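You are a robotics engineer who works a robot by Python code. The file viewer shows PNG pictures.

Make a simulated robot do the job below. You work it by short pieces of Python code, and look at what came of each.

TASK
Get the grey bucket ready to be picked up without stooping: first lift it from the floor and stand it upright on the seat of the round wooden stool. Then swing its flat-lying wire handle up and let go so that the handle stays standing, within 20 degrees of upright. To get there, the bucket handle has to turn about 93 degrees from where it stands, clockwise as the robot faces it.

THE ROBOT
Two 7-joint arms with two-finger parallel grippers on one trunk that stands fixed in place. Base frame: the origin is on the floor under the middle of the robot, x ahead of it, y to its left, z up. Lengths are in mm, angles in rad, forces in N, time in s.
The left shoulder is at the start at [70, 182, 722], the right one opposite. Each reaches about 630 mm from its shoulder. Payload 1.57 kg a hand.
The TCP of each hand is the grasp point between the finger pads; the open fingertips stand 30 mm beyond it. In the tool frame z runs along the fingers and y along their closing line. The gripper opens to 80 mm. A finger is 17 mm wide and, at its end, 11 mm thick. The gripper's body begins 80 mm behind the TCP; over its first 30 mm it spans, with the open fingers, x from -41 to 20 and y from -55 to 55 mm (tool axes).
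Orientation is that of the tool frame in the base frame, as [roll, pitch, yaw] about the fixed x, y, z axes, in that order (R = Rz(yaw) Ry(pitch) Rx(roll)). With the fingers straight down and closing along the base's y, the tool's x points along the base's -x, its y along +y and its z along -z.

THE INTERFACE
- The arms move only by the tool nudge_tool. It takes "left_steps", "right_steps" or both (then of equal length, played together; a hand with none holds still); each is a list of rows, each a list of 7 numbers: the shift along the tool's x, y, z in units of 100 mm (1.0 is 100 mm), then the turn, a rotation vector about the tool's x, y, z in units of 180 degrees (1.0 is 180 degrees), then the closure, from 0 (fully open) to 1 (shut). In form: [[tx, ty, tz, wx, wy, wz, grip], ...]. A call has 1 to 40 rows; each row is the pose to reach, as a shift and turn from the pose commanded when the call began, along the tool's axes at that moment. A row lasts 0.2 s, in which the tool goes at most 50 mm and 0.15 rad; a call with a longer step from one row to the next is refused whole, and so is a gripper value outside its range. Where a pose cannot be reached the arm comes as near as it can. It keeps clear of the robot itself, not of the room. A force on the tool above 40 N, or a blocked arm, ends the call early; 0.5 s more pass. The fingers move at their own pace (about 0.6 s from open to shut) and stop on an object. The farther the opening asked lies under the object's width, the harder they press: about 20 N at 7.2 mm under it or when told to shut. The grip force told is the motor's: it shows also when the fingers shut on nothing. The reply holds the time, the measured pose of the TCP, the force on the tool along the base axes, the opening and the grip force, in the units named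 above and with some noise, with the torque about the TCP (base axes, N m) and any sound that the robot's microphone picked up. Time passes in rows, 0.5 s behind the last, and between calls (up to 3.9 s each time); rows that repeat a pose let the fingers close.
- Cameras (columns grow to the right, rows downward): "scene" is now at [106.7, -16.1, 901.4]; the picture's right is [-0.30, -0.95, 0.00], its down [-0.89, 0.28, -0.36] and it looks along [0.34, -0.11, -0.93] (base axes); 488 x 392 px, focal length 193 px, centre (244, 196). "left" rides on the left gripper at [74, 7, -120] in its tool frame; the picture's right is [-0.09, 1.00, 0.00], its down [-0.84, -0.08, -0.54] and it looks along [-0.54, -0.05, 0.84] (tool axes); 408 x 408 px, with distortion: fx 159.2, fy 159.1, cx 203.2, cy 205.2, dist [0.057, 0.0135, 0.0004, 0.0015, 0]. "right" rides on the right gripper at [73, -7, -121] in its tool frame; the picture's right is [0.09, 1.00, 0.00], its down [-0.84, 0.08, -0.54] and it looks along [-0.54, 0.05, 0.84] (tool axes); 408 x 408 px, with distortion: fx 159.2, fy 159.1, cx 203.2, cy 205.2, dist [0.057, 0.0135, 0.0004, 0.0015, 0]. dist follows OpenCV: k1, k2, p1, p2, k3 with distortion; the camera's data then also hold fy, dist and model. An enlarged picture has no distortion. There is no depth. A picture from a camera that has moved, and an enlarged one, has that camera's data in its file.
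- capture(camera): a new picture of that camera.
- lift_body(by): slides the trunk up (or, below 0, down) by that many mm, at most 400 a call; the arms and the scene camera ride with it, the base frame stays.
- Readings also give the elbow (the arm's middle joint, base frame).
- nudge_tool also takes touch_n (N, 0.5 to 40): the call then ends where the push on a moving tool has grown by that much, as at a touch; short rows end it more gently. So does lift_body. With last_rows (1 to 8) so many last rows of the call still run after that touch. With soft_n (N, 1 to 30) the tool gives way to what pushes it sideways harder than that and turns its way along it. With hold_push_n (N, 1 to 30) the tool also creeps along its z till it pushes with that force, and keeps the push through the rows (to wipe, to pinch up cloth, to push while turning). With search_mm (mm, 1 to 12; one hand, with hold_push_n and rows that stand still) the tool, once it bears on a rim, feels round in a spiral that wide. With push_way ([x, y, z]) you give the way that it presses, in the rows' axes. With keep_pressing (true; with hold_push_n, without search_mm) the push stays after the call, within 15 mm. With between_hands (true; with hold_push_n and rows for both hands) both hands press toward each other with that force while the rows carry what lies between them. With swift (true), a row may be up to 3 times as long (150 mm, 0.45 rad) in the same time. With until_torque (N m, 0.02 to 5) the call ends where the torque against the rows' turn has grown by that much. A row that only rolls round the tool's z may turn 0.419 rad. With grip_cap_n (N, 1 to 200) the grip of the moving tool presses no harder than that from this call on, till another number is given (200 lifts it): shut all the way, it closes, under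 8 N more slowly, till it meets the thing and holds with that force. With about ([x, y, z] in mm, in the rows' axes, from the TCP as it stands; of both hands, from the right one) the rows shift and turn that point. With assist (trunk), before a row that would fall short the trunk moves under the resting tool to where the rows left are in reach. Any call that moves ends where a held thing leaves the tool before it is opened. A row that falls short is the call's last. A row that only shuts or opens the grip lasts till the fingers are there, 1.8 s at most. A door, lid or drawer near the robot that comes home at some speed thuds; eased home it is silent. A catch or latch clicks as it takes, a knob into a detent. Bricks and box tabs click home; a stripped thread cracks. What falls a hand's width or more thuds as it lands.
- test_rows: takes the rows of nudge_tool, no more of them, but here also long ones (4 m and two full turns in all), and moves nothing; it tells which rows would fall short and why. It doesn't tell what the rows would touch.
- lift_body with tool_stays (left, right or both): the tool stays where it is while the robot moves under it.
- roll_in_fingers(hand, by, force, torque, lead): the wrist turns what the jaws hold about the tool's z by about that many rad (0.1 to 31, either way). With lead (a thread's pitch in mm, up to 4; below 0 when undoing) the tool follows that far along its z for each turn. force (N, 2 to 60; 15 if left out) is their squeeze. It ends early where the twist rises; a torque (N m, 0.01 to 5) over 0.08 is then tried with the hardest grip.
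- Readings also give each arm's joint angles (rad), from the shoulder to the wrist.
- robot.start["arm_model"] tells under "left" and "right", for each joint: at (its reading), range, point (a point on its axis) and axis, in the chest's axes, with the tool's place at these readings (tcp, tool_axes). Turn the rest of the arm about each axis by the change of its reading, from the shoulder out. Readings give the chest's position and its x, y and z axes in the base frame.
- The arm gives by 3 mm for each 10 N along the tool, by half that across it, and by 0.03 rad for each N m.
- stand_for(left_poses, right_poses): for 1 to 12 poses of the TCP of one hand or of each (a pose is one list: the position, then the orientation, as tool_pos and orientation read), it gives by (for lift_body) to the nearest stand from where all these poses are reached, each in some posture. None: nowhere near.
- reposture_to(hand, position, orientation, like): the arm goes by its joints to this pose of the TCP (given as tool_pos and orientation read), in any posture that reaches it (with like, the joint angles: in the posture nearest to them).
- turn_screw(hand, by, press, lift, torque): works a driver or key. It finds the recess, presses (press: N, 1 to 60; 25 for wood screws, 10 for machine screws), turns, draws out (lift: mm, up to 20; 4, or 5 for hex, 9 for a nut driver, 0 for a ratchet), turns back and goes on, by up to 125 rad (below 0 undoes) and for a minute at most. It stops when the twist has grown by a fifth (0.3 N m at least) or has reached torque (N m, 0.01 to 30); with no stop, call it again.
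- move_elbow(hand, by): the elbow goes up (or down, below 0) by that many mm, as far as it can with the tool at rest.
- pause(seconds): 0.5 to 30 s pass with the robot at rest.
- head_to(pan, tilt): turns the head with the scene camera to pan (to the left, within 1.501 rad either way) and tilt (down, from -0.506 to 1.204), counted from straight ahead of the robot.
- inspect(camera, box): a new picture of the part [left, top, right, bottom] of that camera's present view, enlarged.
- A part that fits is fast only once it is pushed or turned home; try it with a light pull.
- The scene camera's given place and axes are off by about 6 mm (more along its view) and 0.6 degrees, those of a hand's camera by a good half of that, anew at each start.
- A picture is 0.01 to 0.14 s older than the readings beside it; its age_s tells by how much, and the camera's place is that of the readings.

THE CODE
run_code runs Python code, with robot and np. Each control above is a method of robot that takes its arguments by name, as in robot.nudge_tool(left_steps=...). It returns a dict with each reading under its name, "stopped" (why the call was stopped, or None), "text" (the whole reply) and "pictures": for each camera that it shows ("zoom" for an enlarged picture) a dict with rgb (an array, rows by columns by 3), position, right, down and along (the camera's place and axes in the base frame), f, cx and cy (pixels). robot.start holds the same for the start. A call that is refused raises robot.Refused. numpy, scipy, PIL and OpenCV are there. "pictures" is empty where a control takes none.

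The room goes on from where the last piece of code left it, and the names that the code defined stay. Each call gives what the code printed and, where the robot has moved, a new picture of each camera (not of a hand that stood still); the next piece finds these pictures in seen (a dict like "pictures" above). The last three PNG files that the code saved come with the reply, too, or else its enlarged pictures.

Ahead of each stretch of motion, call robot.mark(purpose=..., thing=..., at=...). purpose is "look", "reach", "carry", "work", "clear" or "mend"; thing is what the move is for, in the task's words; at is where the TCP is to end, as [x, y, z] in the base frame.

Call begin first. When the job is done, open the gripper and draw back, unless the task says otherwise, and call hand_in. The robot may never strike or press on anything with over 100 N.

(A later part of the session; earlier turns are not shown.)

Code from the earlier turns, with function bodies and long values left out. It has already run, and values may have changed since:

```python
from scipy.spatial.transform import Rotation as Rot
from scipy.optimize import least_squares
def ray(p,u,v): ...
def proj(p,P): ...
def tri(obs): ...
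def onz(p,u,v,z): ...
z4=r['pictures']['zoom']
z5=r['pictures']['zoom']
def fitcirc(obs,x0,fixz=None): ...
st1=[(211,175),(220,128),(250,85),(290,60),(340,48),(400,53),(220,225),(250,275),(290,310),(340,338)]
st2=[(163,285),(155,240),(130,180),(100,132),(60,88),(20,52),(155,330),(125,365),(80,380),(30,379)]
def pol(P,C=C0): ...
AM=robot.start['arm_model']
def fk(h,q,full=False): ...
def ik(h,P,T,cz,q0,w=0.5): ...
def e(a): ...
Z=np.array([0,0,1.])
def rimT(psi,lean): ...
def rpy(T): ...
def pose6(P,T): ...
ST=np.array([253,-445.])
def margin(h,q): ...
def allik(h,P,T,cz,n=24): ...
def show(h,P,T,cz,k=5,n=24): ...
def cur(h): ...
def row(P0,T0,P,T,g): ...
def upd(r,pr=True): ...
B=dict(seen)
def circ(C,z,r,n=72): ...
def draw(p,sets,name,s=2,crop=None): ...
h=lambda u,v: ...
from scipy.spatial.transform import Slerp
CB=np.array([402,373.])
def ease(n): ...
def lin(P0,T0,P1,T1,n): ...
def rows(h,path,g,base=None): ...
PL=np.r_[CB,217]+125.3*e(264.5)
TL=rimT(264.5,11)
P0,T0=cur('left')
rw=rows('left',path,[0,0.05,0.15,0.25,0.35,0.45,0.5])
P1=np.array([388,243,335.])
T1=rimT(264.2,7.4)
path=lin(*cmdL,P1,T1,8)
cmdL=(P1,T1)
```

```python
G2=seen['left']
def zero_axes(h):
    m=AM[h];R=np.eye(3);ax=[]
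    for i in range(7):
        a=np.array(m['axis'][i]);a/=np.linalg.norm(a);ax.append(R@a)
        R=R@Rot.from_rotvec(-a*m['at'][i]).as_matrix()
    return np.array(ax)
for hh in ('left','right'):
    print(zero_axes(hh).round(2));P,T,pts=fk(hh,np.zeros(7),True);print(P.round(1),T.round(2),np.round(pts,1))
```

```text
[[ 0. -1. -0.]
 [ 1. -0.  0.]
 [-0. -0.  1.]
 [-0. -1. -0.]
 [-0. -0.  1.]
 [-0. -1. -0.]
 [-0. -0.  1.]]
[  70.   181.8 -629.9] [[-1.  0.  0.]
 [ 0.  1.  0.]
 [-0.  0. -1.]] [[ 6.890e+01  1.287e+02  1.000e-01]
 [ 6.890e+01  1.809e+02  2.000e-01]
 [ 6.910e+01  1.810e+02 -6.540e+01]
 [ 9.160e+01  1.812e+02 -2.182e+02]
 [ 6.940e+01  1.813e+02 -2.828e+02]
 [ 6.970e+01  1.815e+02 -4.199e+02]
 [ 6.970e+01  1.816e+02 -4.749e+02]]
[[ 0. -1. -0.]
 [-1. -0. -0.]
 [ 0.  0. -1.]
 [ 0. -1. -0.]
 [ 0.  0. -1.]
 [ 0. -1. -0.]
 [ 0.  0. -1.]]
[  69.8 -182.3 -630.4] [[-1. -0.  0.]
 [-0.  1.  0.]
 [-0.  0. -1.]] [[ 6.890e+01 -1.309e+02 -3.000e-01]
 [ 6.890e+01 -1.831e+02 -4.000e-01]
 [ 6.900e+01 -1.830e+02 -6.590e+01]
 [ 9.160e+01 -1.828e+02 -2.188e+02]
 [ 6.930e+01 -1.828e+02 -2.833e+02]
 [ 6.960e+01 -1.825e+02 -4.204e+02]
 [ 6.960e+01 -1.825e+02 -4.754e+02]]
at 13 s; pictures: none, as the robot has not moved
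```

```python
UA=np.array([22.3,0,-218.4]);FA=np.array([-22.3,0,-201.7]);D0=np.diag([-1.,1,-1])
import warnings;warnings.filterwarnings('ignore')
def wrap(a): return (a+np.pi)%(2*np.pi)-np.pi
def aik(h,P,T,cz,n=72):
    s=1 if h=='left' else -1
    S=np.array([70,182*s,cz]);W=np.array(P)-210*T[:,2]-S;d=np.linalg.norm(W)
    a,b=np.linalg.norm(UA),np.linalg.norm(FA);c=(d*d-a*a-b*b)/(2*a*b)
    if abs(c)>1: return np.zeros((0,7)),np.zeros(0),np.zeros((0,3))
    q4=np.arccos(c)+np.arctan(22.3/218.4)+np.arctan(22.3/201.7)
    R4=Rot.from_rotvec([0,-q4,0]);w0=UA+R4.apply(FA)
    R0=Rot.align_vectors([W],[w0])[0]
    Rs=Rot.from_rotvec(np.outer(np.arange(n)*2*np.pi/n,W/d))*R0
    E=Rs.apply(UA)+S
    e1=Rs.as_euler('YXZ');e1b=wrap(np.c_[e1[:,0]+np.pi,np.pi-e1[:,1],e1[:,2]+np.pi])
    Rw=(Rs*R4).inv()*Rot.from_matrix(T@D0)
    e2=Rw.as_euler('ZYZ');e2b=wrap(np.c_[e2[:,0]+np.pi,-e2[:,1],e2[:,2]+np.pi])
    Q=np.vstack([np.c_[x*[-1,s,s],np.full(n,q4),y*[s,-1,s]] for x in (e1,e1b) for y in (e2,e2b)]);E=np.vstack([E]*4)
    lo,hi=np.array(AM[h]['range']).T;m=np.minimum(Q-lo,hi-Q).min(1);k=m>0
    return Q[k],m[k],E[k]
def best(h,P,T,cz,flt=None):
    Q,m,E=aik(h,P,T,cz)
    if flt is not None and len(Q): k=flt(Q);Q,m,E=Q[k],m[k],E[k]
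    if not len(Q): return None,-1,None
    i=m.argmax();return Q[i],m[i],E[i]
print(best('left',*cur('left'),522))
def handle_pose(C,zp,phi,delta,gam,sw,flip,Rh=147,back=22):
    # tool comes from azimuth phi+delta, pitched by gam about the grip's axis; sw = swing from level
    u=e(phi);ax=np.cross(u,Z)
    z=-e(phi+delta);y=Z*flip;T=np.stack([np.cross(y,z),y,z],1)
    T=Rot.from_rotvec(ax*np.radians(gam)).as_matrix()@T
    R=Rot.from_rotvec(ax*np.radians(sw)).as_matrix()
    return np.r_[C,zp]+R@(Rh*u-back*T[:,2]),R@T
flt=lambda Q:(Q[:,1]<1.75)&(Q[:,5]>0)
for phi in (0,20,40,60,90,180,200,220,240,260):
    out=[]
    for delta in (-90,-75,-60,-45,-30,0,30,45,60,75,90):
        for flip in (1,-1):
            bb=(-1,0)
            for cz in (620,720,820,920,1020):
                m=min(best('right',*handle_pose(ST,700,phi,delta,10,sw,flip),cz)[1] for sw in (-3,45,90))
                bb=max(bb,(m,cz))
            if bb[0]>0.1: out.append((delta,flip,round(float(bb[0]),2),bb[1]))
    print(phi,out)
```

```text
(array([ 1.98744451,  0.85384199, -2.06006069,  1.65639263,  1.74175966,
       -1.45294726,  0.6293407 ]), np.float64(0.5055693112329793), array([219.04162747, 333.6981896 , 576.49864727]))
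0 [(75, 1, 0.36, 720), (75, -1, 0.36, 720), (90, 1, 0.46, 620), (90, -1, 0.46, 620)]
20 [(45, 1, 0.2, 720), (45, -1, 0.2, 720), (60, 1, 0.26, 620), (60, -1, 0.26, 620), (75, 1, 0.3, 620), (75, -1, 0.3, 620), (90, 1, 0.38, 620), (90, -1, 0.38, 620)]
40 [(30, 1, 0.11, 720), (30, -1, 0.11, 720), (45, 1, 0.14, 720), (45, -1, 0.14, 720), (60, 1, 0.17, 620), (60, -1, 0.17, 620), (75, 1, 0.21, 620), (75, -1, 0.21, 620), (90, 1, 0.12, 1020), (90, -1, 0.12, 1020)]
60 [(30, 1, 0.17, 820), (30, -1, 0.17, 820), (45, 1, 0.16, 720), (45, -1, 0.16, 720), (90, 1, 0.29, 1020), (90, -1, 0.29, 1020)]
90 [(0, 1, 0.14, 920), (0, -1, 0.14, 920), (75, 1, 0.21, 1020), (75, -1, 0.21, 1020), (90, 1, 0.31, 1020), (90, -1, 0.31, 1020)]
180 [(-90, 1, 0.32, 1020), (-90, -1, 0.32, 1020), (-30, 1, 0.21, 820), (-30, -1, 0.21, 820), (0, 1, 0.32, 920), (0, -1, 0.32, 920)]
200 [(-90, 1, 0.18, 1020), (-90, -1, 0.18, 1020), (-60, 1, 0.2, 720), (-60, -1, 0.2, 720), (-45, 1, 0.26, 720), (-45, -1, 0.26, 720), (-30, 1, 0.37, 920), (-30, -1, 0.37, 920)]
220 [(-90, 1, 0.19, 620), (-90, -1, 0.19, 620), (-75, 1, 0.28, 620), (-75, -1, 0.28, 620), (-60, 1, 0.29, 620), (-60, -1, 0.29, 620), (-45, 1, 0.25, 720), (-45, -1, 0.25, 720)]
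240 [(-90, 1, 0.46, 620), (-90, -1, 0.46, 620), (-75, 1, 0.4, 620), (-75, -1, 0.4, 620), (-60, 1, 0.35, 720), (-60, -1, 0.35, 720)]
260 [(-90, 1, 0.55, 620), (-90, -1, 0.55, 620)]
at 13 s; pictures: none, as the robot has not moved
```

```python
def rimT2(psi,lean,tang):
    T=rimT(psi,lean);return T@Rot.from_rotvec([0,np.radians(tang),0]).as_matrix()
H=np.array([385,-45.])
for cz in (760,800,840,880):
    print('cz',cz)
    print('  ho L',[np.round(x,2) for x in best('left',np.r_[H,690]+125*e(132),rimT(132,7.4),cz,lambda Q:(Q[:,5]<0)&(Q[:,1]<1.5))])
    print('  ho R',[np.round(x,2) for x in best('right',np.r_[H,690]+125*e(247.5),rimT(247.5,6),cz,flt)])
    print('  pre R',best('right',np.r_[H,790]+135*e(247.5),rimT(247.5,6),cz,flt)[1])
    for psi,tg in ((222,0),(230,0),(230,-10),(238,-10),(238,-15)):
        print('  set',psi,tg,[round(float(best('right',np.r_[ST,z]+125*e(psi),rimT2(psi,7.4,tg),cz,flt)[1]),2) for z in (670,720)])
    for phi,de in ((0,75),(5,70),(5,80),(15,60),(15,70)):
        print('  sw',phi,de,[round(float(best('right',*handle_pose(ST,700,phi,de,5,sw,1),cz)[1]),2) for sw in (-3,30,60,90)])
```

```text
cz 760
  ho L [array([ 2.34,  0.47, -1.8 ,  1.92,  2.2 , -1.38, -1.06]), np.float64(0.6), array([220.47, 260.96, 899.  ])]
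  ho R [array([ 2.44,  0.79, -2.08,  1.82, -0.95,  1.5 , -1.87]), np.float64(0.49), array([ 186.11, -323.95,  880.69])]
  pre R 0.24435863369112187
  set 222 0 [0.44, 0.26]
  set 230 0 [0.39, -1.0]
  set 230 -10 [0.5, 0.34]
  set 238 -10 [0.46, 0.29]
  set 238 -15 [0.48, 0.36]
  sw 0 75 [0.37, 0.38, 0.36, 0.33]
  sw 5 70 [0.35, 0.34, 0.33, 0.32]
  sw 5 80 [0.4, 0.41, 0.37, 0.18]
  sw 15 60 [0.28, 0.28, 0.24, 0.25]
  sw 15 70 [0.35, 0.32, 0.3, 0.21]
cz 800
  ho L [array([ 2.  ,  0.51, -1.57,  2.02,  1.92, -1.49, -0.88]), np.float64(0.49), array([253.47, 268.23, 884.25])]
  ho R [array([ 2.25,  0.87, -1.98,  1.93, -1.1 ,  1.45, -1.79]), np.float64(0.55), array([ 197.29, -335.2 ,  892.32])]
  pre R 0.32483925241257383
  set 222 0 [0.55, 0.4]
  set 230 0 [0.5, 0.34]
  set 230 -10 [0.59, 0.47]
  set 238 -10 [0.56, 0.42]
  set 238 -15 [0.59, 0.46]
  sw 0 75 [0.38, 0.37, 0.35, 0.2]
  sw 5 70 [0.34, 0.34, 0.34, 0.18]
  sw 5 80 [0.41, 0.41, 0.37, 0.06]
  sw 15 60 [0.29, 0.28, 0.26, 0.23]
  sw 15 70 [0.34, 0.33, 0.28, 0.05]
cz 840
  ho L [array([ 1.71,  0.51, -1.44,  2.1 ,  1.69, -1.59, -0.8 ]), np.float64(0.42), array([269.25, 268.65, 871.4 ])]
  ho R [array([ 2.13,  0.9 , -1.99,  2.  , -1.23,  1.36, -1.74]), np.float64(0.52), array([ 203.65, -339.85,  913.59])]
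  pre R 0.4442113446253133
  set 222 0 [0.65, 0.52]
  set 230 0 [0.63, 0.48]
  set 230 -10 [0.7, 0.57]
  set 238 -10 [0.66, 0.53]
  set 238 -15 [0.68, 0.56]
  sw 0 75 [0.38, 0.37, 0.34, 0.11]
  sw 5 70 [0.35, 0.33, 0.33, 0.06]
  sw 5 80 [0.41, 0.41, 0.39, -1.0]
  sw 15 60 [0.29, 0.27, 0.27, 0.07]
  sw 15 70 [0.34, 0.34, 0.3, -1.0]
cz 880
  ho L [array([ 1.49,  0.5 , -1.4 ,  2.13,  1.49, -1.63, -0.79]), np.float64(0.38), array([271.5 , 268.35, 868.3 ])]
  ho R [array([ 1.99,  0.91, -2.  ,  2.03, -1.37,  1.28, -1.7 ]), np.float64(0.48), array([ 210.52, -342.08,  933.14])]
  pre R 0.5082951523466508
  set 222 0 [0.76, 0.63]
  set 230 0 [0.72, 0.6]
  set 230 -10 [0.79, 0.68]
  set 238 -10 [0.77, 0.63]
  set 238 -15 [0.77, 0.65]
  sw 0 75 [-1.0, 0.37, 0.36, 0.06]
  sw 5 70 [-1.0, 0.34, 0.32, -1.0]
  sw 5 80 [0.41, 0.4, 0.41, -1.0]
  sw 15 60 [-1.0, 0.27, 0.25, -1.0]
  sw 15 70 [0.35, 0.35, 0.32, -1.0]
at 13 s; pictures: none, as the robot has not moved
```

```python
robot.mark(purpose='carry',thing='grey bucket',at=[301,48,700])
r=upd(robot.lift_body(by=280))
zs1=robot.inspect(camera='scene',box=[265,105,400,225])['pictures']['zoom']
zs2=robot.inspect(camera='right',box=[0,10,160,170])['pictures']['zoom']
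```

```text
t: 16.7
left_tool_pos: [386.7, 242.6, 617.0]
left_orientation: [3.016, -0.005, 3.045]
left_force: [0.3, -0.3, -3.5]
left_wrist_torque: [-0.56, -0.01, -0.01]
left_grip_width: 15.1
left_grasp_force: 20.0
left_joint angles: [1.885, 0.876, -1.904, 1.674, 1.662, -1.543, 0.663]
left_elbow: [223.5, 336.0, 844.0]
right_tool_pos: [277.2, 22.8, 863.6]
right_orientation: [-3.141, -0.002, -3.141]
right_force: [0.4, 0.7, -0.5]
right_wrist_torque: [-0.01, 0.01, -0.01]
right_grip_width: 79.8
right_grasp_force: 0.1
right_joint angles: [2.489, -0.096, -1.559, 0.918, -0.738, 2.011, -1.925]
right_elbow: [199.2, -138.8, 973.5]
trunk travel left (down, up): [-439.0, 501.0]
chest position: [2.8, 1.7, 803.0]
chest axes: [[1.0, 0.0, -0.0032], [0.0, 1.0, -0.002], [0.0032, 0.002, 1.0]]
head pan, tilt: [-0.307, 1.201]
at 17 s; pictures: scene, right, left, 037_zoom.png, 038_zoom.png
```

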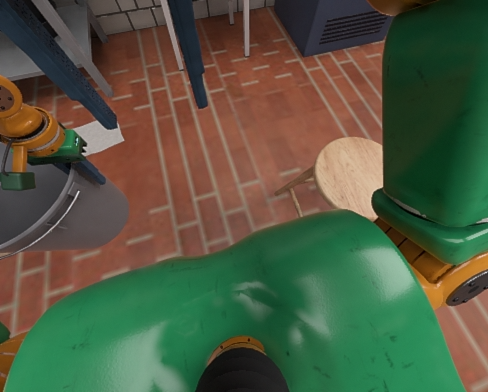

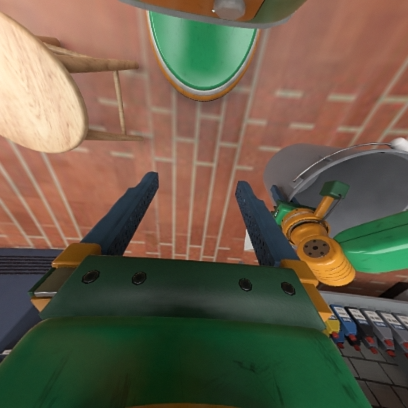

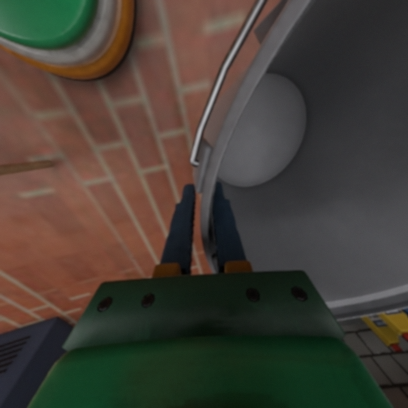

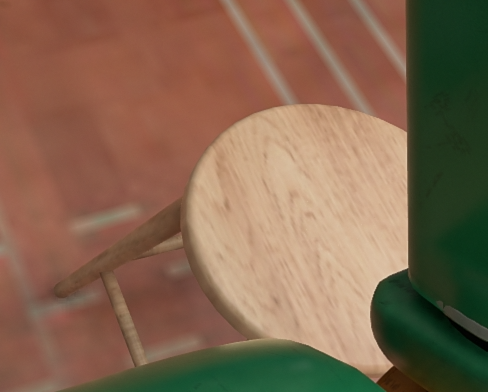

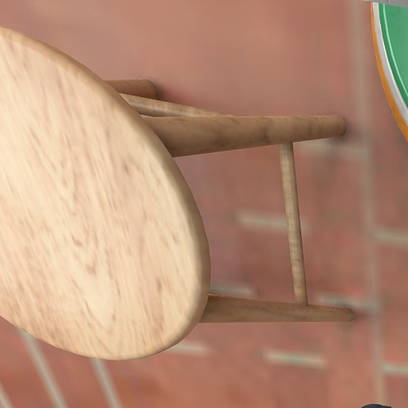

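```python
G3=dict(seen)
st3=[(181,220),(190,178),(220,135),(260,111),(305,103),(350,108),(400,127),(188,260),(215,305),(245,337)]
st4=[(5,27),(50,46),(105,82),(150,126),(180,168),(203,220),(211,275),(200,320),(165,350),(115,360),(60,348),(10,323)]
st5=[(361.5,103),(364,88),(371,73),(365,121),(375,135)]
def fitseat(obs,rho):
    ang=np.arange(720)*np.pi/360
    rr=[ray(p,u,v) for p,pts in obs for u,v in pts]
    def res(x):
        Cc=np.c_[x[0]+(x[3]-rho)*np.cos(ang),x[1]+(x[3]-rho)*np.sin(ang),np.full(720,x[2]-rho)];out=[]
        for o,d in rr:
            dist=np.linalg.norm(np.cross(Cc-o,d),axis=1).min()
            Pp=o+d*(x[2]-rho-o[2])/d[2];sg=1 if np.hypot(Pp[0]-x[0],Pp[1]-x[1])>x[3]-rho else -1
            out.append(sg*dist-rho)
        return np.array(out)
    s=least_squares(res,[250,-440,460,145],diff_step=1e-3);return s.x.round(1),np.abs(s.fun).mean().round(2)
for rho in (8,13):
    print(rho,fitseat([(z4,st1),(z5,st2),(zs1,st3),(zs2,st4),(B['scene'],st5)],rho),fitseat([(z4,st1),(zs1,st3),(B['scene'],st5)],rho),fitseat([(z5,st2),(zs2,st4)],rho))
print(onz(zs2,336,126,8),onz(zs2,346,314,8),onz(zs2,148,88,8),onz(zs1,62,290,8))
# path to the hand-over
H=np.array([385,-45.]);ZH=705
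P0,T0=cur('left');C_now=(P0-125*e(264.5))[:2]
n=26;pathL=[]
for s in ease(n):
    psi=264.5+(132-264.5)*s;c=C_now+(H-C_now)*s
    pathL.append((np.r_[c,P0[2]+(ZH-P0[2])*s]+125*e(psi),rimT(psi,7.2)))
PRpre=np.r_[H,ZH+115]+138*e(247.5);TRpre=rimT(247.5,6.5)
pathR=lin(*cur('right'),PRpre,TRpre,18);pathR+= [pathR[-1]]*(n-18)
for (a,Ta),(b,Tb) in list(zip(pathL,pathR))[::2]:
    print(a.round(),b.round(),round(np.linalg.norm((a-b)[:2])),round(float(best('left',a,Ta,803,lambda Q:(Q[:,5]<0)&(Q[:,1]<1.5))[1]),2))
rl=rows('left',pathL,1);rr_=rows('right',pathR,0)
print(robot.test_rows(left_steps=rl,right_steps=rr_)['text'])
```

```text
8 (array([ 260.3, -459.8,  439.6,  149.4]), np.float64(3.7)) (array([ 265. , -470.8,  425.2,  155.8]), np.float64(1.09)) (array([ 257.9, -479.5,  424.8,  152.6]), np.float64(1.35))
13 (array([ 259. , -453.2,  451.2,  146.3]), np.float64(3.52)) (array([ 265.1, -467.1,  433. ,  153.2]), np.float64(0.92)) (array([ 257.5, -475.9,  433.7,  151. ]), np.float64(1.09))
[ 111.95377472 -304.28068399    8.        ] [ 415.12795663 -321.57093486    8.        ] [  91.63576278 -605.67734028    8.        ] [ 424.32834739 -305.90854423    8.        ]
[385. 241. 617.] [278.  21. 863.] 245 0.52
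[376. 229. 620.] [281.   8. 860.] 240 0.53
[358. 209. 626.] [288. -14. 855.] 233 0.52
[335. 184. 633.] [296. -43. 849.] 231 0.46
[311. 160. 641.] [305. -75. 842.] 235 0.32
[289. 139. 651.] [ 314. -107.  835.] 247 0.21
[273. 122. 661.] [ 322. -136.  828.] 262 0.15
[265. 107. 671.] [ 328. -158.  823.] 272 0.15
[266.  94. 681.] [ 332. -171.  820.] 272 0.19
[274.  80. 689.] [ 332. -172.  820.] 259 0.27
[284.  67. 696.] [ 332. -172.  820.] 244 0.36
[294.  56. 702.] [ 332. -172.  820.] 231 0.46
[300.  49. 705.] [ 332. -172.  820.] 224 0.51
every row is in reach
at 17 s; pictures: scene
```

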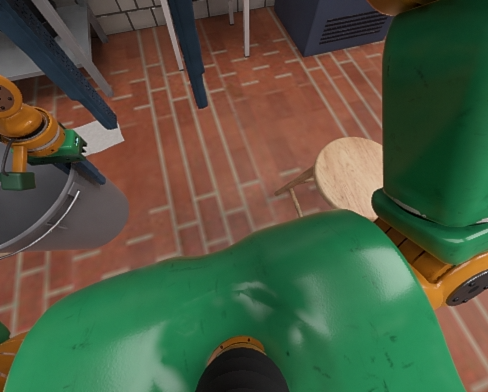

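```python
print('table foot',onz(seen['scene'],107,92,0) if 'scene' in seen else None)
ST=np.array([260,-466.]);ZH=690;thR=23;psiL=132;psiR=psiL+360+thR-264.5
P0,T0=cur('left');PLh=np.r_[H,ZH]+125*e(psiL)
n=26;pathL=[]
for s in ease(n):
    psi=264.5+(psiL-264.5)*s;c=C_now+(H-C_now)*s
    Pa=np.r_[c,P0[2]+(ZH-P0[2])*s]+125*e(psi);Pb=P0+(PLh-P0)*s
    pathL.append((0.25*Pa+0.75*Pb,rimT(psi,7.2)))
TR=rimT2(psiR,6.2,-12);PR=np.r_[H,ZH]+125*e(psiR);PRpre=PR-110*TR[:,2]
pathR=lin(*cur('right'),PRpre,TR,22);pathR+=[pathR[-1]]*(n-22)
rl=rows('left',pathL,1);rr_=rows('right',pathR,0)
t=robot.test_rows(left_steps=rl,right_steps=rr_)['text'];print(t,PRpre)
if 'every row' in t:
    robot.mark(purpose='carry',thing='grey bucket',at=PLh.round().tolist())
    r=upd(robot.nudge_tool(left_steps=rl,right_steps=rr_))
    print(PLh,rpy(rimT(psiL,7.2)),PRpre,rpy(TR))
```

```text
table foot [1482.57435351  533.01564882    0.        ]
every row is in reach [ 317.83671819 -166.14972776  796.96690182]
t: 23.1
left_tool_pos: [300.3, 47.5, 690.2]
left_orientation: [3.012, -0.005, 0.734]
left_force: [0.1, -0.8, -4.2]
left_wrist_torque: [0.38, 0.47, 0.03]
left_grip_width: 15.1
left_grasp_force: 20.1
left_joint angles: [1.953, 0.508, -1.513, 2.051, 1.888, -1.534, -0.843]
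left_elbow: [257.5, 268.5, 879.3]
right_tool_pos: [317.1, -167.6, 795.6]
right_orientation: [3.032, 0.21, 2.785]
right_force: [0.3, 0.6, 0.0]
right_wrist_torque: [-0.02, 0.0, 0.02]
right_grip_width: 79.8
right_grasp_force: 0.1
right_joint angles: [2.546, 0.857, -1.805, 1.904, -0.997, 1.709, -1.752]
right_elbow: [165.6, -331.4, 930.5]
left joints allow a turn about the tool's z of: [2.094, -4.538]
right joints allow a turn about the tool's z of: [4.887, -1.396]
trunk travel left (down, up): [-439.0, 501.0]
chest position: [2.5, -1.0, 802.7]
chest axes: [[1.0, 0.0, -0.0027], [0.0, 1.0, 0.0005], [0.0027, -0.0005, 1.0]]
head pan, tilt: [-0.307, 1.201]
[301.35867421  47.89310318 690.        ] [3.0159, 0.0, 0.733] [ 317.83671819 -166.14972776  796.96690182] [3.031, 0.2082, 2.7783]
at 23 s; pictures: scene, right, left
```

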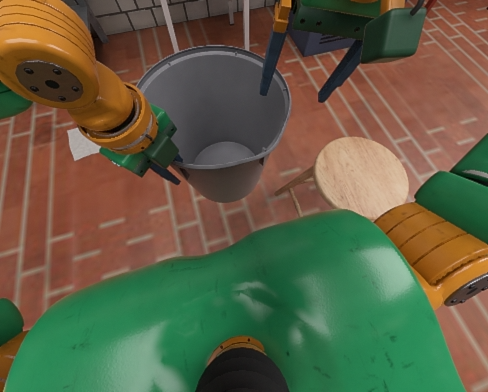

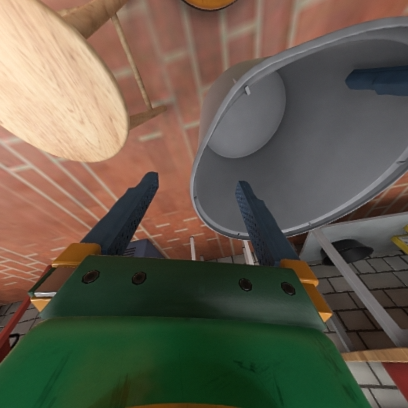

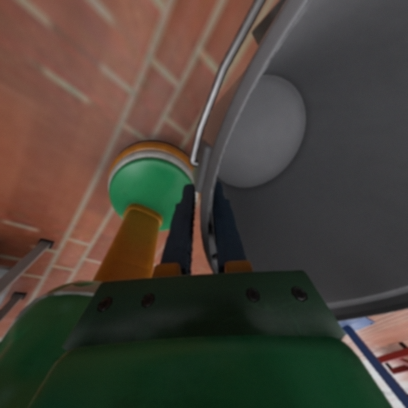

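```python
G4=dict(seen)
zh1=robot.inspect(camera='right',box=[150,50,350,250])['pictures']['zoom']
zh2=robot.inspect(camera='scene',box=[125,35,325,205])['pictures']['zoom']
zs3=robot.inspect(camera='scene',box=[300,125,420,225])['pictures']['zoom']
Pn,Tn=cur('right')
ribs=[np.r_[H,z]+136*e(psiL-264.5+a) for a in (37,337) for z in (ZH-13,ZH+41)]
marks=[np.vstack([circ(H,ZH+41,138),circ(H,ZH-212,100.5)]),ribs,[Pn+Tn[:,2]*d for d in (68,110,140)]]
draw(zh1,marks,'a.png');draw(zh2,marks,'b.png');draw(zs3,[circ(ST,424,152),[np.r_[ST,430]]],'c.png')
```

```text
at 23 s; pictures: a.png, b.png, c.png
```

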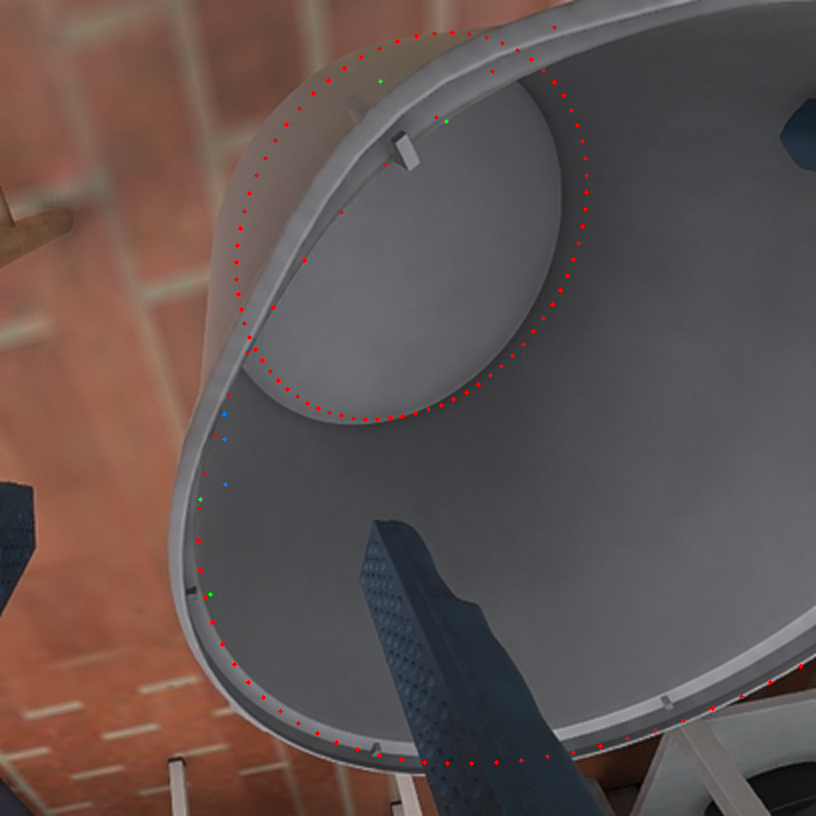

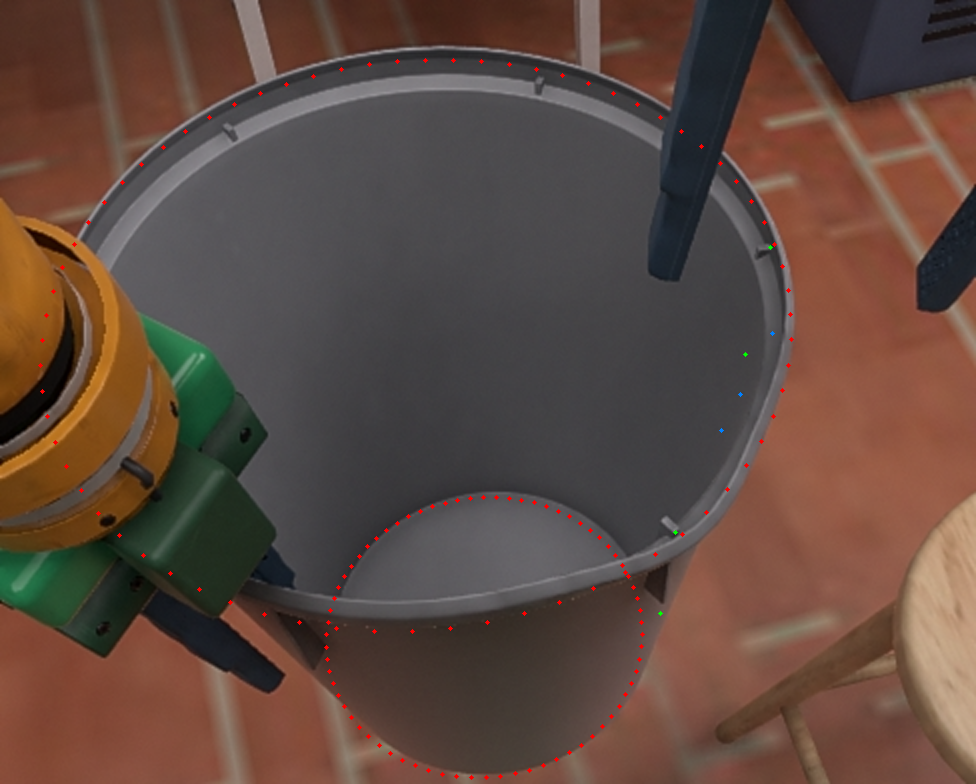

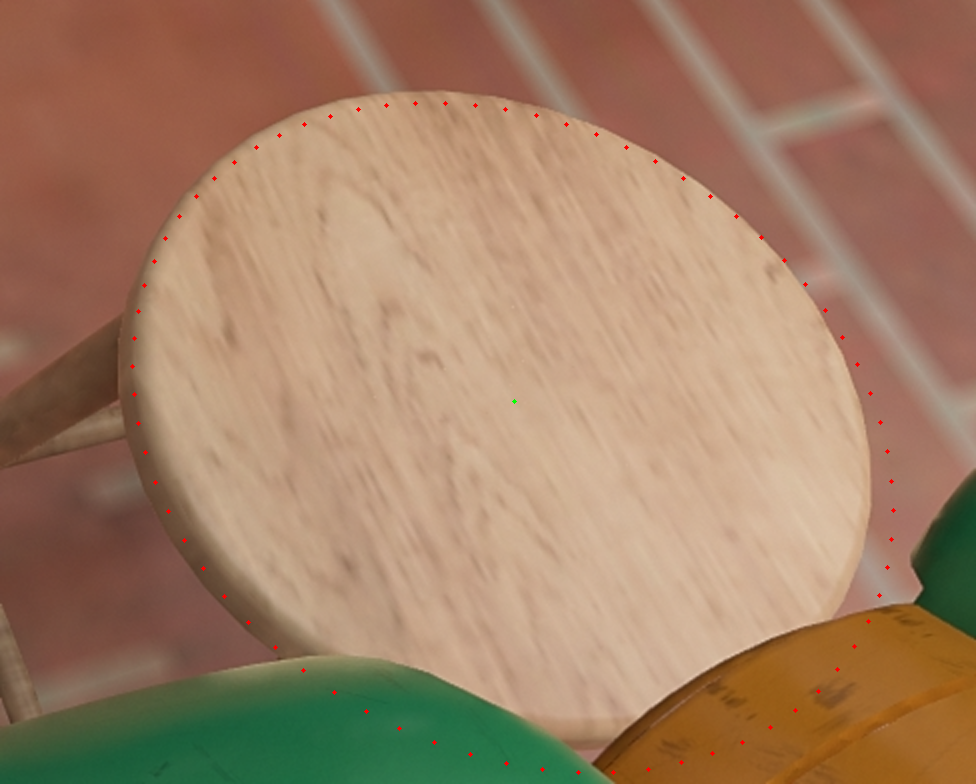

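```python
Pn,Tn=cur('right')
tips=[Pn+Tn@np.array([5,y,30]) for y in (-40,40)]
print(proj(zh1,tips)*2, proj(zh2,[Pn+Tn@np.array([0,y,30]) for y in (-40,40)])*2)
def shifted(p,d): q=dict(p);q['position']=np.array(p['position'])+d;return q
obs_t=np.array([[33,487],[374,521]])/2
s=least_squares(lambda d:np.r_[(proj(shifted(zh1,Tn@d),tips)-obs_t).ravel(),0.2*d],np.zeros(3));dR=s.x;print('right cam offset',dR,s.fun.round(1))
def fitbucket(rimobs,botobs,x0,Rr=138.5,Hh=253,Rb=100.5):
    # x: rim centre (3), tilt about x,y
    def res(x):
        nz=Rot.from_rotvec([x[3],x[4],0]).apply(Z);out=[]
        for obs,c,R_ in ((rimobs,x[:3],Rr),(botobs,x[:3]-Hh*nz,Rb)):
            for p,pts in obs:
                ang=np.arange(1440)*np.pi/720
                Cc=c+Rot.from_rotvec([x[3],x[4],0]).apply(np.c_[R_*np.cos(ang),R_*np.sin(ang),0*ang])
                for u,v in pts:
                    o,d=ray(p,u,v);X=o+d*((c-o)@nz)/(d@nz);rad=(X-c)/np.linalg.norm(X-c)
                    tg=np.cross(nz,rad);m=np.cross(d,tg);m/=np.linalg.norm(m)
                    out.append((np.linalg.norm(X-c)-R_)*abs(m@rad))
        return np.array(out)
    s=least_squares(res,x0,x_scale=[1,1,1,.01,.01]);return s.x,np.abs(s.fun).mean().round(2)
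rimR=[h(*p) for p in [(174,490),(168,545),(178,620),(215,690),(280,738),(350,764),(410,774),(580,757),(660,732),(740,703),(810,673)]]
botR=[h(*p) for p in [(245,370),(290,408),(350,424),(420,410),(480,368),(530,300),(558,225),(557,150),(527,85)]]
rimS=[h(*p) for p in [(85,225),(130,168),(200,115),(300,68),(440,46),(560,62),(650,98),(740,170),(780,240),(795,310)]]
botS=[h(*p) for p in [(342,597),(370,545),(420,508),(490,491),(560,503),(625,553)]]
x0=np.r_[H,ZH+41,0,0]
for nm,ro,bo in (('R',[(shifted(zh1,Tn@dR),rimR)],[(shifted(zh1,Tn@dR),botR)]),('S',[(zh2,rimS)],[(zh2,botS)])):
    x,er=fitbucket(ro,bo,x0);print(nm,x[:3].round(1),np.degrees(x[3:]).round(2),er)
st6=[h(*p) for p in [(118,370),(130,290),(175,205),(250,135),(340,100),(430,91),(540,108),(650,155),(750,222),(825,310),(865,420),(868,520),(840,605),(590,750),(270,652),(190,565),(135,465)]]
for rho in (8,13): print(fitseat([(z4,st1),(zs1,st3),(B['scene'],st5),(zs3,st6)],rho))
zs4=robot.inspect(camera='right',box=[0,0,180,180])['pictures']['zoom']
```

```text
[[ 57.65123075 508.2442064 ]
 [391.38530053 536.29163439]] [[925.7203716  276.22417827]
 [688.36588217 248.82074197]]
right cam offset [-4.46058174  5.31427123  0.67326638] [ 0.   1.2  0.1 -1.2 -0.9  1.1  0.1]
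R [382.1 -48.2 739.5] [-1.97 -0.56] 1.1
S [383.9 -44.2 734.1] [-1.29 -0.32] 0.43
(array([ 267.6, -466.1,  426.9,  152.1]), np.float64(1.42))
(array([ 266.9, -462.9,  434.8,  150.2]), np.float64(1.15))
at 23 s; pictures: 048_zoom.png
```

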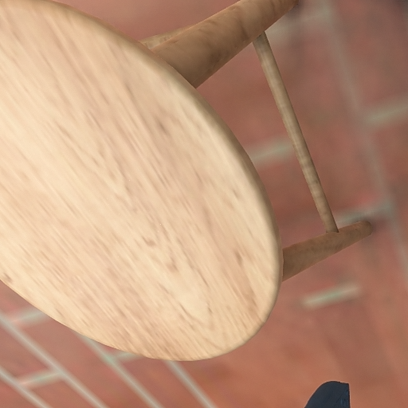

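```python
Rt=Rot.from_rotvec(np.radians([-1.6,-0.5,0])).as_matrix()
PR=np.array([382.5,-47,738])+Rt@(125*e(psiR)-42*Z);TR=Rt@rimT2(psiR,5.8,-12)
X=onz(shifted(zh1,Tn@dR),187/2,484/2,741);d=TR.T@(X-PR);print(PR,X,d)
PR=PR+TR[:,1]*d[1]*0.8
path=lin(*cur('right'),PR,TR,7);rw=rows('right',path,[0,0.05,0.15,0.25,0.35,0.45,0.5])
t=robot.test_rows(right_steps=rw)['text'];print(t)
if 'every row' in t:
    robot.mark(purpose='reach',thing='grey bucket',at=PR.round().tolist())
    r=upd(robot.nudge_tool(right_steps=rw));print(PR,rpy(TR))
    zh3=robot.inspect(camera='right',box=[120,120,280,280])['pictures']['zoom']
```

```text
[ 341.12784192 -165.96202421  698.94386947] [ 328.74908354 -170.97444518  741.        ] [  0.16000111  -5.54570197 -43.77551516]
every row is in reach
t: 25.0
left_tool_pos: [300.3, 48.3, 688.6]
left_orientation: [3.012, -0.005, 0.734]
left_force: [0.3, 0.1, -4.1]
left_wrist_torque: [0.38, 0.44, 0.0]
left_grip_width: 15.1
left_grasp_force: 19.6
left_joint angles: [1.951, 0.506, -1.517, 2.053, 1.885, -1.532, -0.841]
left_elbow: [256.1, 266.4, 876.5]
right_tool_pos: [339.6, -169.9, 699.4]
right_orientation: [3.058, 0.226, 2.78]
right_force: [-0.5, 0.9, -0.3]
right_wrist_torque: [-0.02, 0.02, 0.04]
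right_grip_width: 40.1
right_grasp_force: 0.0
right_joint angles: [2.344, 0.922, -1.969, 2.152, -1.29, 1.433, -1.641]
right_elbow: [183.8, -346.6, 901.4]
right joints allow a turn about the tool's z of: [4.712, -1.396]
trunk travel left (down, up): [-439.0, 501.0]
chest position: [1.6, -1.0, 802.6]
chest axes: [[1.0, 0.0, -0.003], [0.0, 1.0, 0.0007], [0.003, -0.0007, 1.0]]
head pan, tilt: [-0.307, 1.201]
[ 339.6579298  -170.13377754  698.59903455] [3.0617, 0.2263, 2.7849]
at 25 s; pictures: scene, right, 051_zoom.png
```

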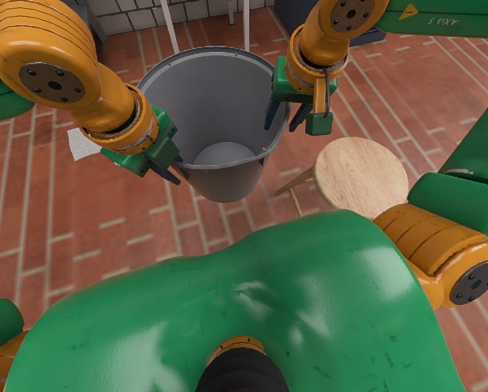

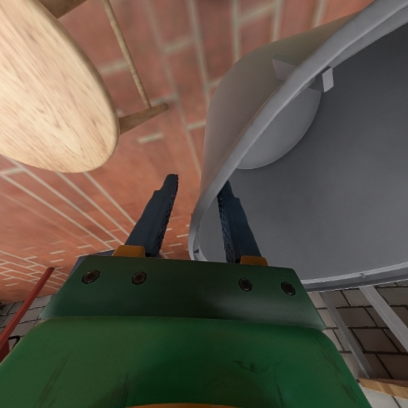

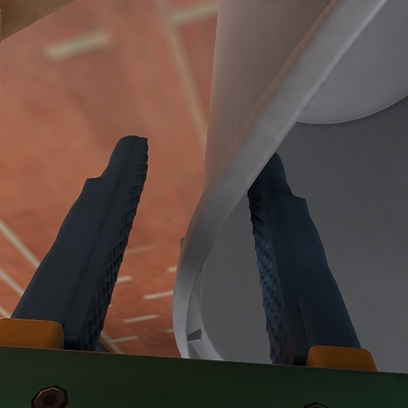

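```python
r=upd(robot.nudge_tool(right_steps=[[0,0,0,0,0,0,1]]))
zh4=robot.inspect(camera='right',box=[120,120,280,280])['pictures']['zoom']
```

```text
t: 25.6
left_tool_pos: [300.2, 48.3, 688.7]
left_orientation: [3.014, -0.008, 0.736]
left_force: [-1.2, 0.1, -3.0]
left_mean force: [-0.39, 0.32, -4.18]
left_wrist_torque: [0.41, 0.38, 0.03]
left_grip_width: 15.1
left_grasp_force: 20.1
left_joint angles: [1.951, 0.506, -1.517, 2.053, 1.883, -1.532, -0.838]
left_elbow: [256.1, 266.4, 876.5]
right_tool_pos: [339.9, -170.1, 699.0]
right_orientation: [3.06, 0.225, 2.773]
right_force: [0.9, 0.1, 0.4]
right_mean force: [0.35, -0.21, -0.19]
right_wrist_torque: [-0.1, 0.01, -0.27]
right_grip_width: 15.3
right_grasp_force: 20.4
right_joint angles: [2.344, 0.918, -1.97, 2.15, -1.29, 1.435, -1.635]
right_elbow: [181.1, -343.9, 899.6]
right joints allow a turn about the tool's z of: [4.712, -1.396]
trunk travel left (down, up): [-439.0, 501.0]
chest position: [1.7, -1.0, 802.6]
chest axes: [[1.0, 0.0, -0.003], [0.0, 1.0, 0.0007], [0.003, -0.0007, 1.0]]
head pan, tilt: [-0.307, 1.201]
at 26 s; pictures: scene, right, 054_zoom.png
```

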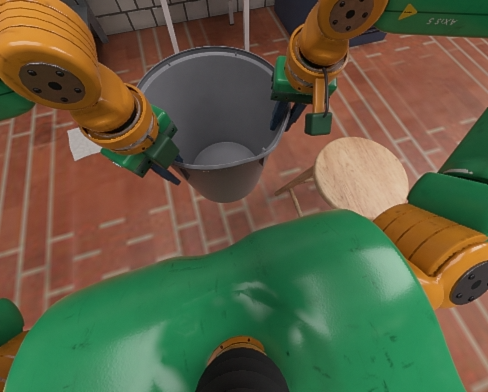

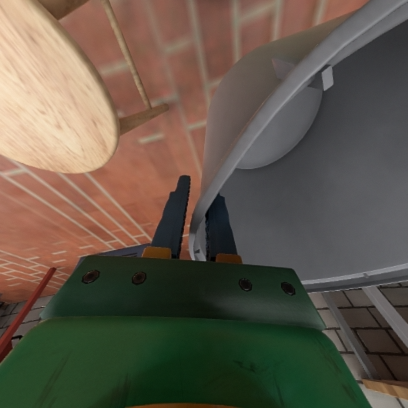

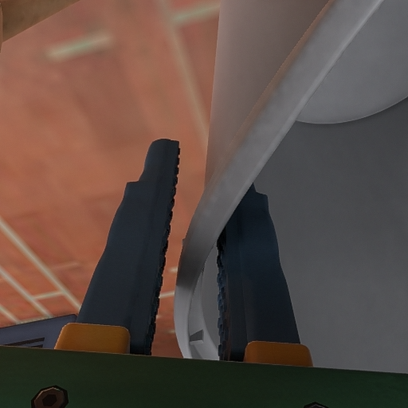

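```python
robot.mark(purpose='clear',thing='grey bucket',at=[270,200,810])
r=upd(robot.nudge_tool(left_steps=[[0,0,0,0,0,0,g] for g in (0.75,0.62,0.45,0.22,0.0)]))
zh5=robot.inspect(camera='right',box=[120,120,280,280])['pictures']['zoom']
zh6=robot.inspect(camera='scene',box=[115,35,325,215])['pictures']['zoom']
```

```text
t: 28.4
left_tool_pos: [299.9, 47.1, 686.9]
left_orientation: [3.011, -0.004, 0.733]
left_force: [0.5, -0.7, -0.2]
left_mean force: [-0.79, 1.02, -0.64]
left_wrist_torque: [0.02, 0.0, 0.0]
left_grip_width: 79.9
left_grasp_force: 0.2
left_joint angles: [1.944, 0.506, -1.517, 2.053, 1.878, -1.527, -0.843]
left_elbow: [256.7, 268.7, 876.3]
right_tool_pos: [339.5, -171.4, 697.5]
right_orientation: [3.076, 0.225, 2.782]
right_force: [-0.3, 0.4, 0.0]
right_mean force: [1.0, -0.84, 0.09]
right_wrist_torque: [-0.55, 0.24, 0.02]
right_grip_width: 13.8
right_grasp_force: 19.7
right_joint angles: [2.34, 0.904, -1.972, 2.143, -1.29, 1.442, -1.641]
right_elbow: [185.2, -341.8, 898.9]
left joints allow a turn about the tool's z of: [2.094, -4.538]
trunk travel left (down, up): [-439.0, 501.0]
chest position: [1.7, -1.0, 802.5]
chest axes: [[1.0, 0.0, -0.003], [0.0, 1.0, 0.0006], [0.003, -0.0006, 1.0]]
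head pan, tilt: [-0.307, 1.201]
at 28 s; pictures: scene, left, 057_zoom.png, 058_zoom.png
```

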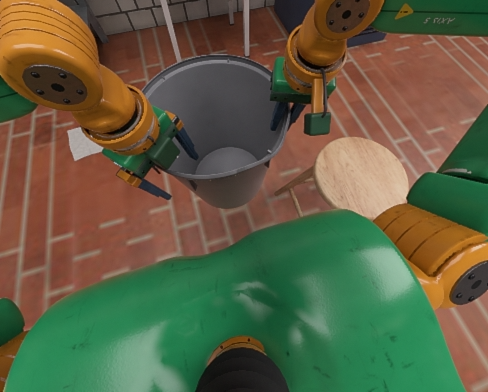

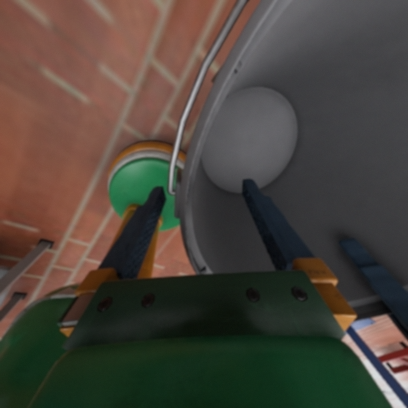

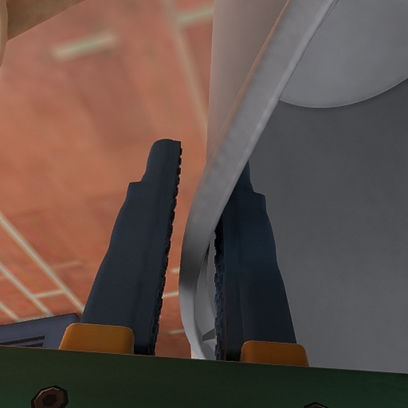

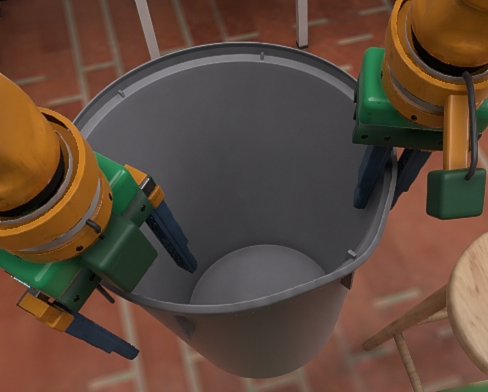

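```python
zr=robot.inspect(camera='right',box=[170,60,408,298])['pictures']['zoom']
draw(zr,[],'a.png');draw(zh6,[],'b.png')
zs5=robot.inspect(camera='right',box=[0,0,180,180])['pictures']['zoom'];draw(zs5,[],'c.png')
```

```text
at 28 s; pictures: a.png, b.png, c.png
```

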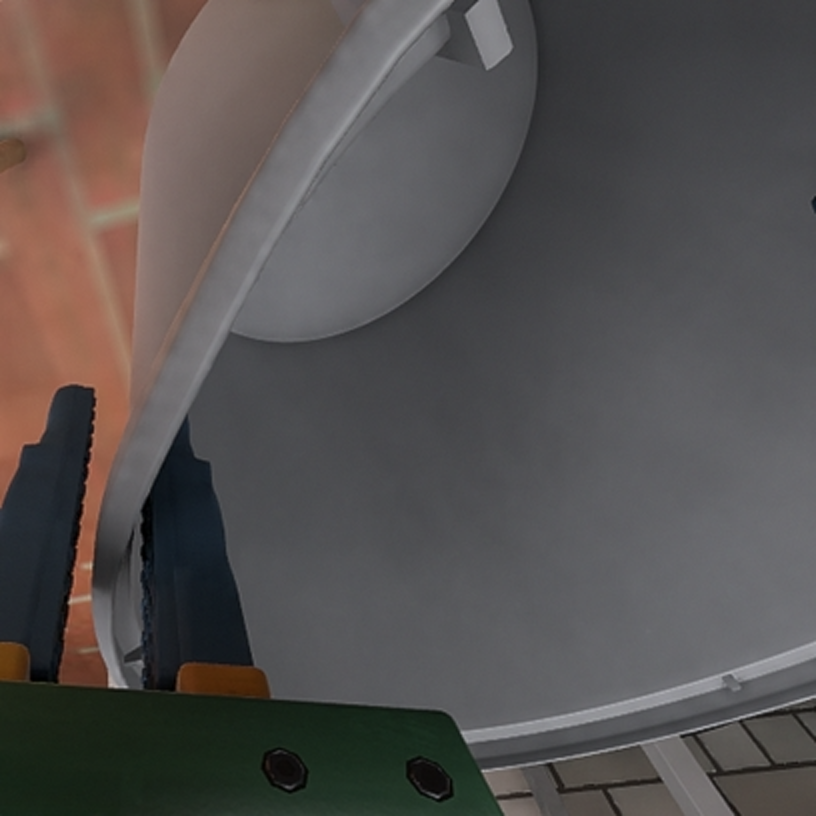

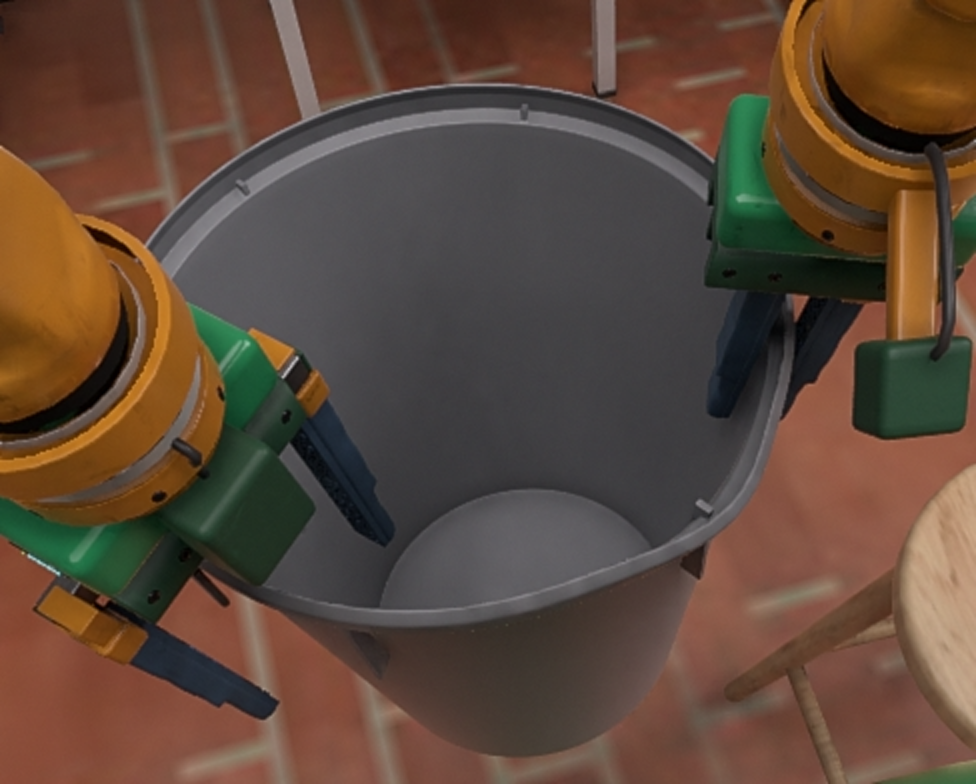

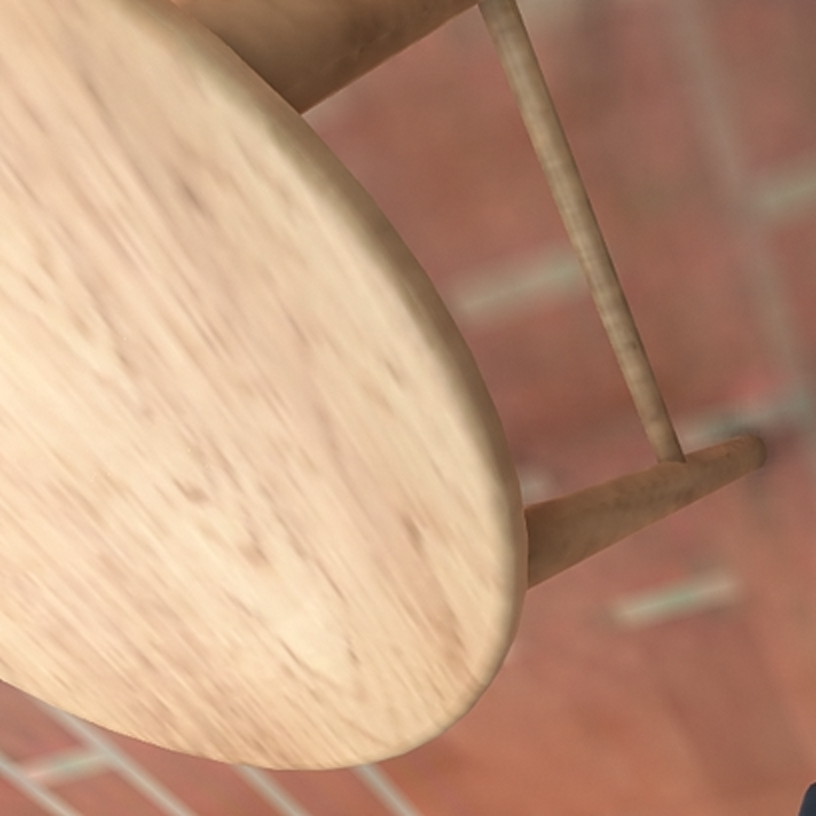

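```python
Pn,Tn=cur('right')
rimR=[h(*p) for p in [(92,590),(95,635),(108,682),(490,770),(600,753),(700,730),(810,698)]]
botR=[h(*p) for p in [(232,332),(290,343),(360,326),(430,280),(490,215),(527,135),(538,60),(532,10)]]
rimS=[h(*p) for p in [(150,240),(200,182),(280,130),(380,95),(480,84),(570,93),(650,120),(705,153),(793,320)]]
botS=[h(*p) for p in [(382,605),(400,555),(450,510),(525,488),(595,503),(648,545)]]
for nm,ro,bo in (('R',[(shifted(zr,Tn@dR),rimR)],[(shifted(zr,Tn@dR),botR)]),('S',[(zh6,rimS)],[(zh6,botS)])):
    x,er=fitbucket(ro,bo,x0);print(nm,x[:3].round(1),np.degrees(x[3:]).round(2),er)
xS=x
def ang_on(p,u,v,x,dz=-14):
    Rb=Rot.from_rotvec([x[3],x[4],0]).as_matrix();nz=Rb[:,2];c=x[:3]+dz*nz;o,d=ray(p,u,v);X=Rb.T@(o+d*((c-o)@nz)/(d@nz)-c)
    return round(float(np.hypot(*X[:2])),1),round(float(np.degrees(np.arctan2(X[1],X[0]))),1)
print([ang_on(zh6,*h(*p),xS) for p in [(242,186),(524,111),(703,507)]])
st7=[h(*p) for p in [(175,2),(300,112),(390,225),(470,345),(515,460),(527,560),(508,655),(450,725),(370,763),(300,770),(200,755),(100,725),(10,685)]]
st8=[(50,0),(140,43),(195,88),(240,140),(270,200),(283,260),(272,310),(240,345),(190,361),(130,354),(70,328),(10,285)]
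Td=Rot.from_euler('xyz',[np.pi,0,np.pi]).as_matrix()
for rho in (8,13): print(fitseat([(shifted(z5,Td@dR),st2),(shifted(zs2,Td@dR),st4),(shifted(zs5,Tn@dR),st7),(shifted(zs4,Tn@dR),st8)],rho))
```

```text
R [376.1 -43.3 730.7] [-3.46  1.19] 0.49
S [376.6 -39.4 726.6] [-2.88  1.58] 0.66
[(142.1, 28.1), (142.7, -28.9), (131.7, -147.4)]
(array([ 261.5, -459.7,  440.6,  148.7]), np.float64(1.44))
(array([ 261.5, -458.3,  446.5,  147.5]), np.float64(1.18))
at 28 s; pictures: none, as the robot has not moved
```

```python
def bez(pts,s):
    p=[np.array(x,float) for x in pts]
    while len(p)>1: p=[a+(b-a)*s for a,b in zip(p[:-1],p[1:])]
    return p[0]
Rz=lambda a:Rot.from_rotvec([0,0,np.radians(a)]).as_matrix()
# bucket frame: origin bottom centre, x toward the handle
Rb=Rot.from_rotvec(np.radians([-3.1,1.4,0])).as_matrix()@Rz(31);Ob=np.array([376.3,-41.5,729])-258*Rb[:,2]
Pn,Tn=cur('right');relP=Rb.T@(Pn-Ob);relT=Rb.T@Tn;print(relP)
ST=np.array([263,-461.]);PHI=10
Tset=Rz(PHI)@relT;Pset=lambda zb:np.r_[ST,zb]+Rz(PHI)@relP
print(Pset(440),[best('right',Pset(z),Tset,803,flt)[:2] for z in (425,490)])
sl=Slerp([0,1],Rot.from_matrix([Tn,Tset]))
ctrl=[Pn,Pn+[0,-90,35],Pset(470)+[70,110,35],Pset(470)]
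pathR=[(bez(ctrl,s),sl(s).as_matrix()) for s in ease(20)]
rwR=rows('right',pathR,1);tR=robot.test_rows(right_steps=rwR+rows('right',[(Pset(420),Tset)],1))['text'];print(tR)
P0,T0=cur('left');PLrest=np.array([285,190,805.]);TLrest=rimT(170,0)
sl=Slerp([0,1],Rot.from_matrix([T0,TLrest]))
pathL=[(bez([P0,P0-100*T0[:,2],P0-135*T0[:,2],PLrest],s),sl(max(0,(s-.35)/.65)).as_matrix()) for s in ease(12)]
for p,_ in pathL: print(p.round(),(T0.T@(p-P0)).round())
rwL=rows('left',pathL,0);tL=robot.test_rows(left_steps=rwL)['text'];print(tL)
if 'every row' in tL and 'every row' in tR:
    robot.mark(purpose='clear',thing='grey bucket',at=PLrest.tolist())
    r=upd(robot.nudge_tool(left_steps=rwL),False);print(r['stopped'])
    robot.mark(purpose='look',thing='round wooden stool',at=Pn.round().tolist())
    r=upd(robot.head_to(pan=-1.0,tilt=0.8))
```

```text
[-96.71714974 -91.19488903 218.63268917]
[ 183.58802738 -567.60419055  658.63268917] [(array([2.27462611, 0.84266688, 1.60300117, 1.10843009, 1.15255359,
       1.32741045, 1.9510289 ]), np.float64(0.6797195482990428)), (array([2.43644349, 0.79966295, 1.43276744, 0.95662646, 1.06280327,
       1.50313921, 2.07551596]), np.float64(0.50399079486223))]
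right hand would fall short: row 16, 17, 18, 19, 20, 21 (row 16: joint 7 at its end (1 is at the shoulder); short by 8.0 mm and 0.0 rad; another posture of the arm reaches the last pose; with assist the robot looks for a place from which the rows are in reach)
[299.  48. 693.] [ 0. -0. -6.]
[298.  49. 708.] [  0.  -0. -21.]
[296.  52. 729.] [  0.  -0. -42.]
[294.  56. 751.] [  1.  -2. -65.]
[292.  62. 772.] [  5.  -5. -87.]
[290.  73. 789.] [  11.  -12. -105.]
[289.  90. 801.] [  21.  -24. -118.]
[287. 112. 807.] [  35.  -41. -126.]
[286. 138. 809.] [  51.  -60. -130.]
[286. 163. 808.] [  67.  -79. -132.]
[285. 182. 806.] [  80.  -94. -132.]
[285. 190. 805.] [  85. -100. -132.]
every row is in reach
at 28 s; pictures: scene
```

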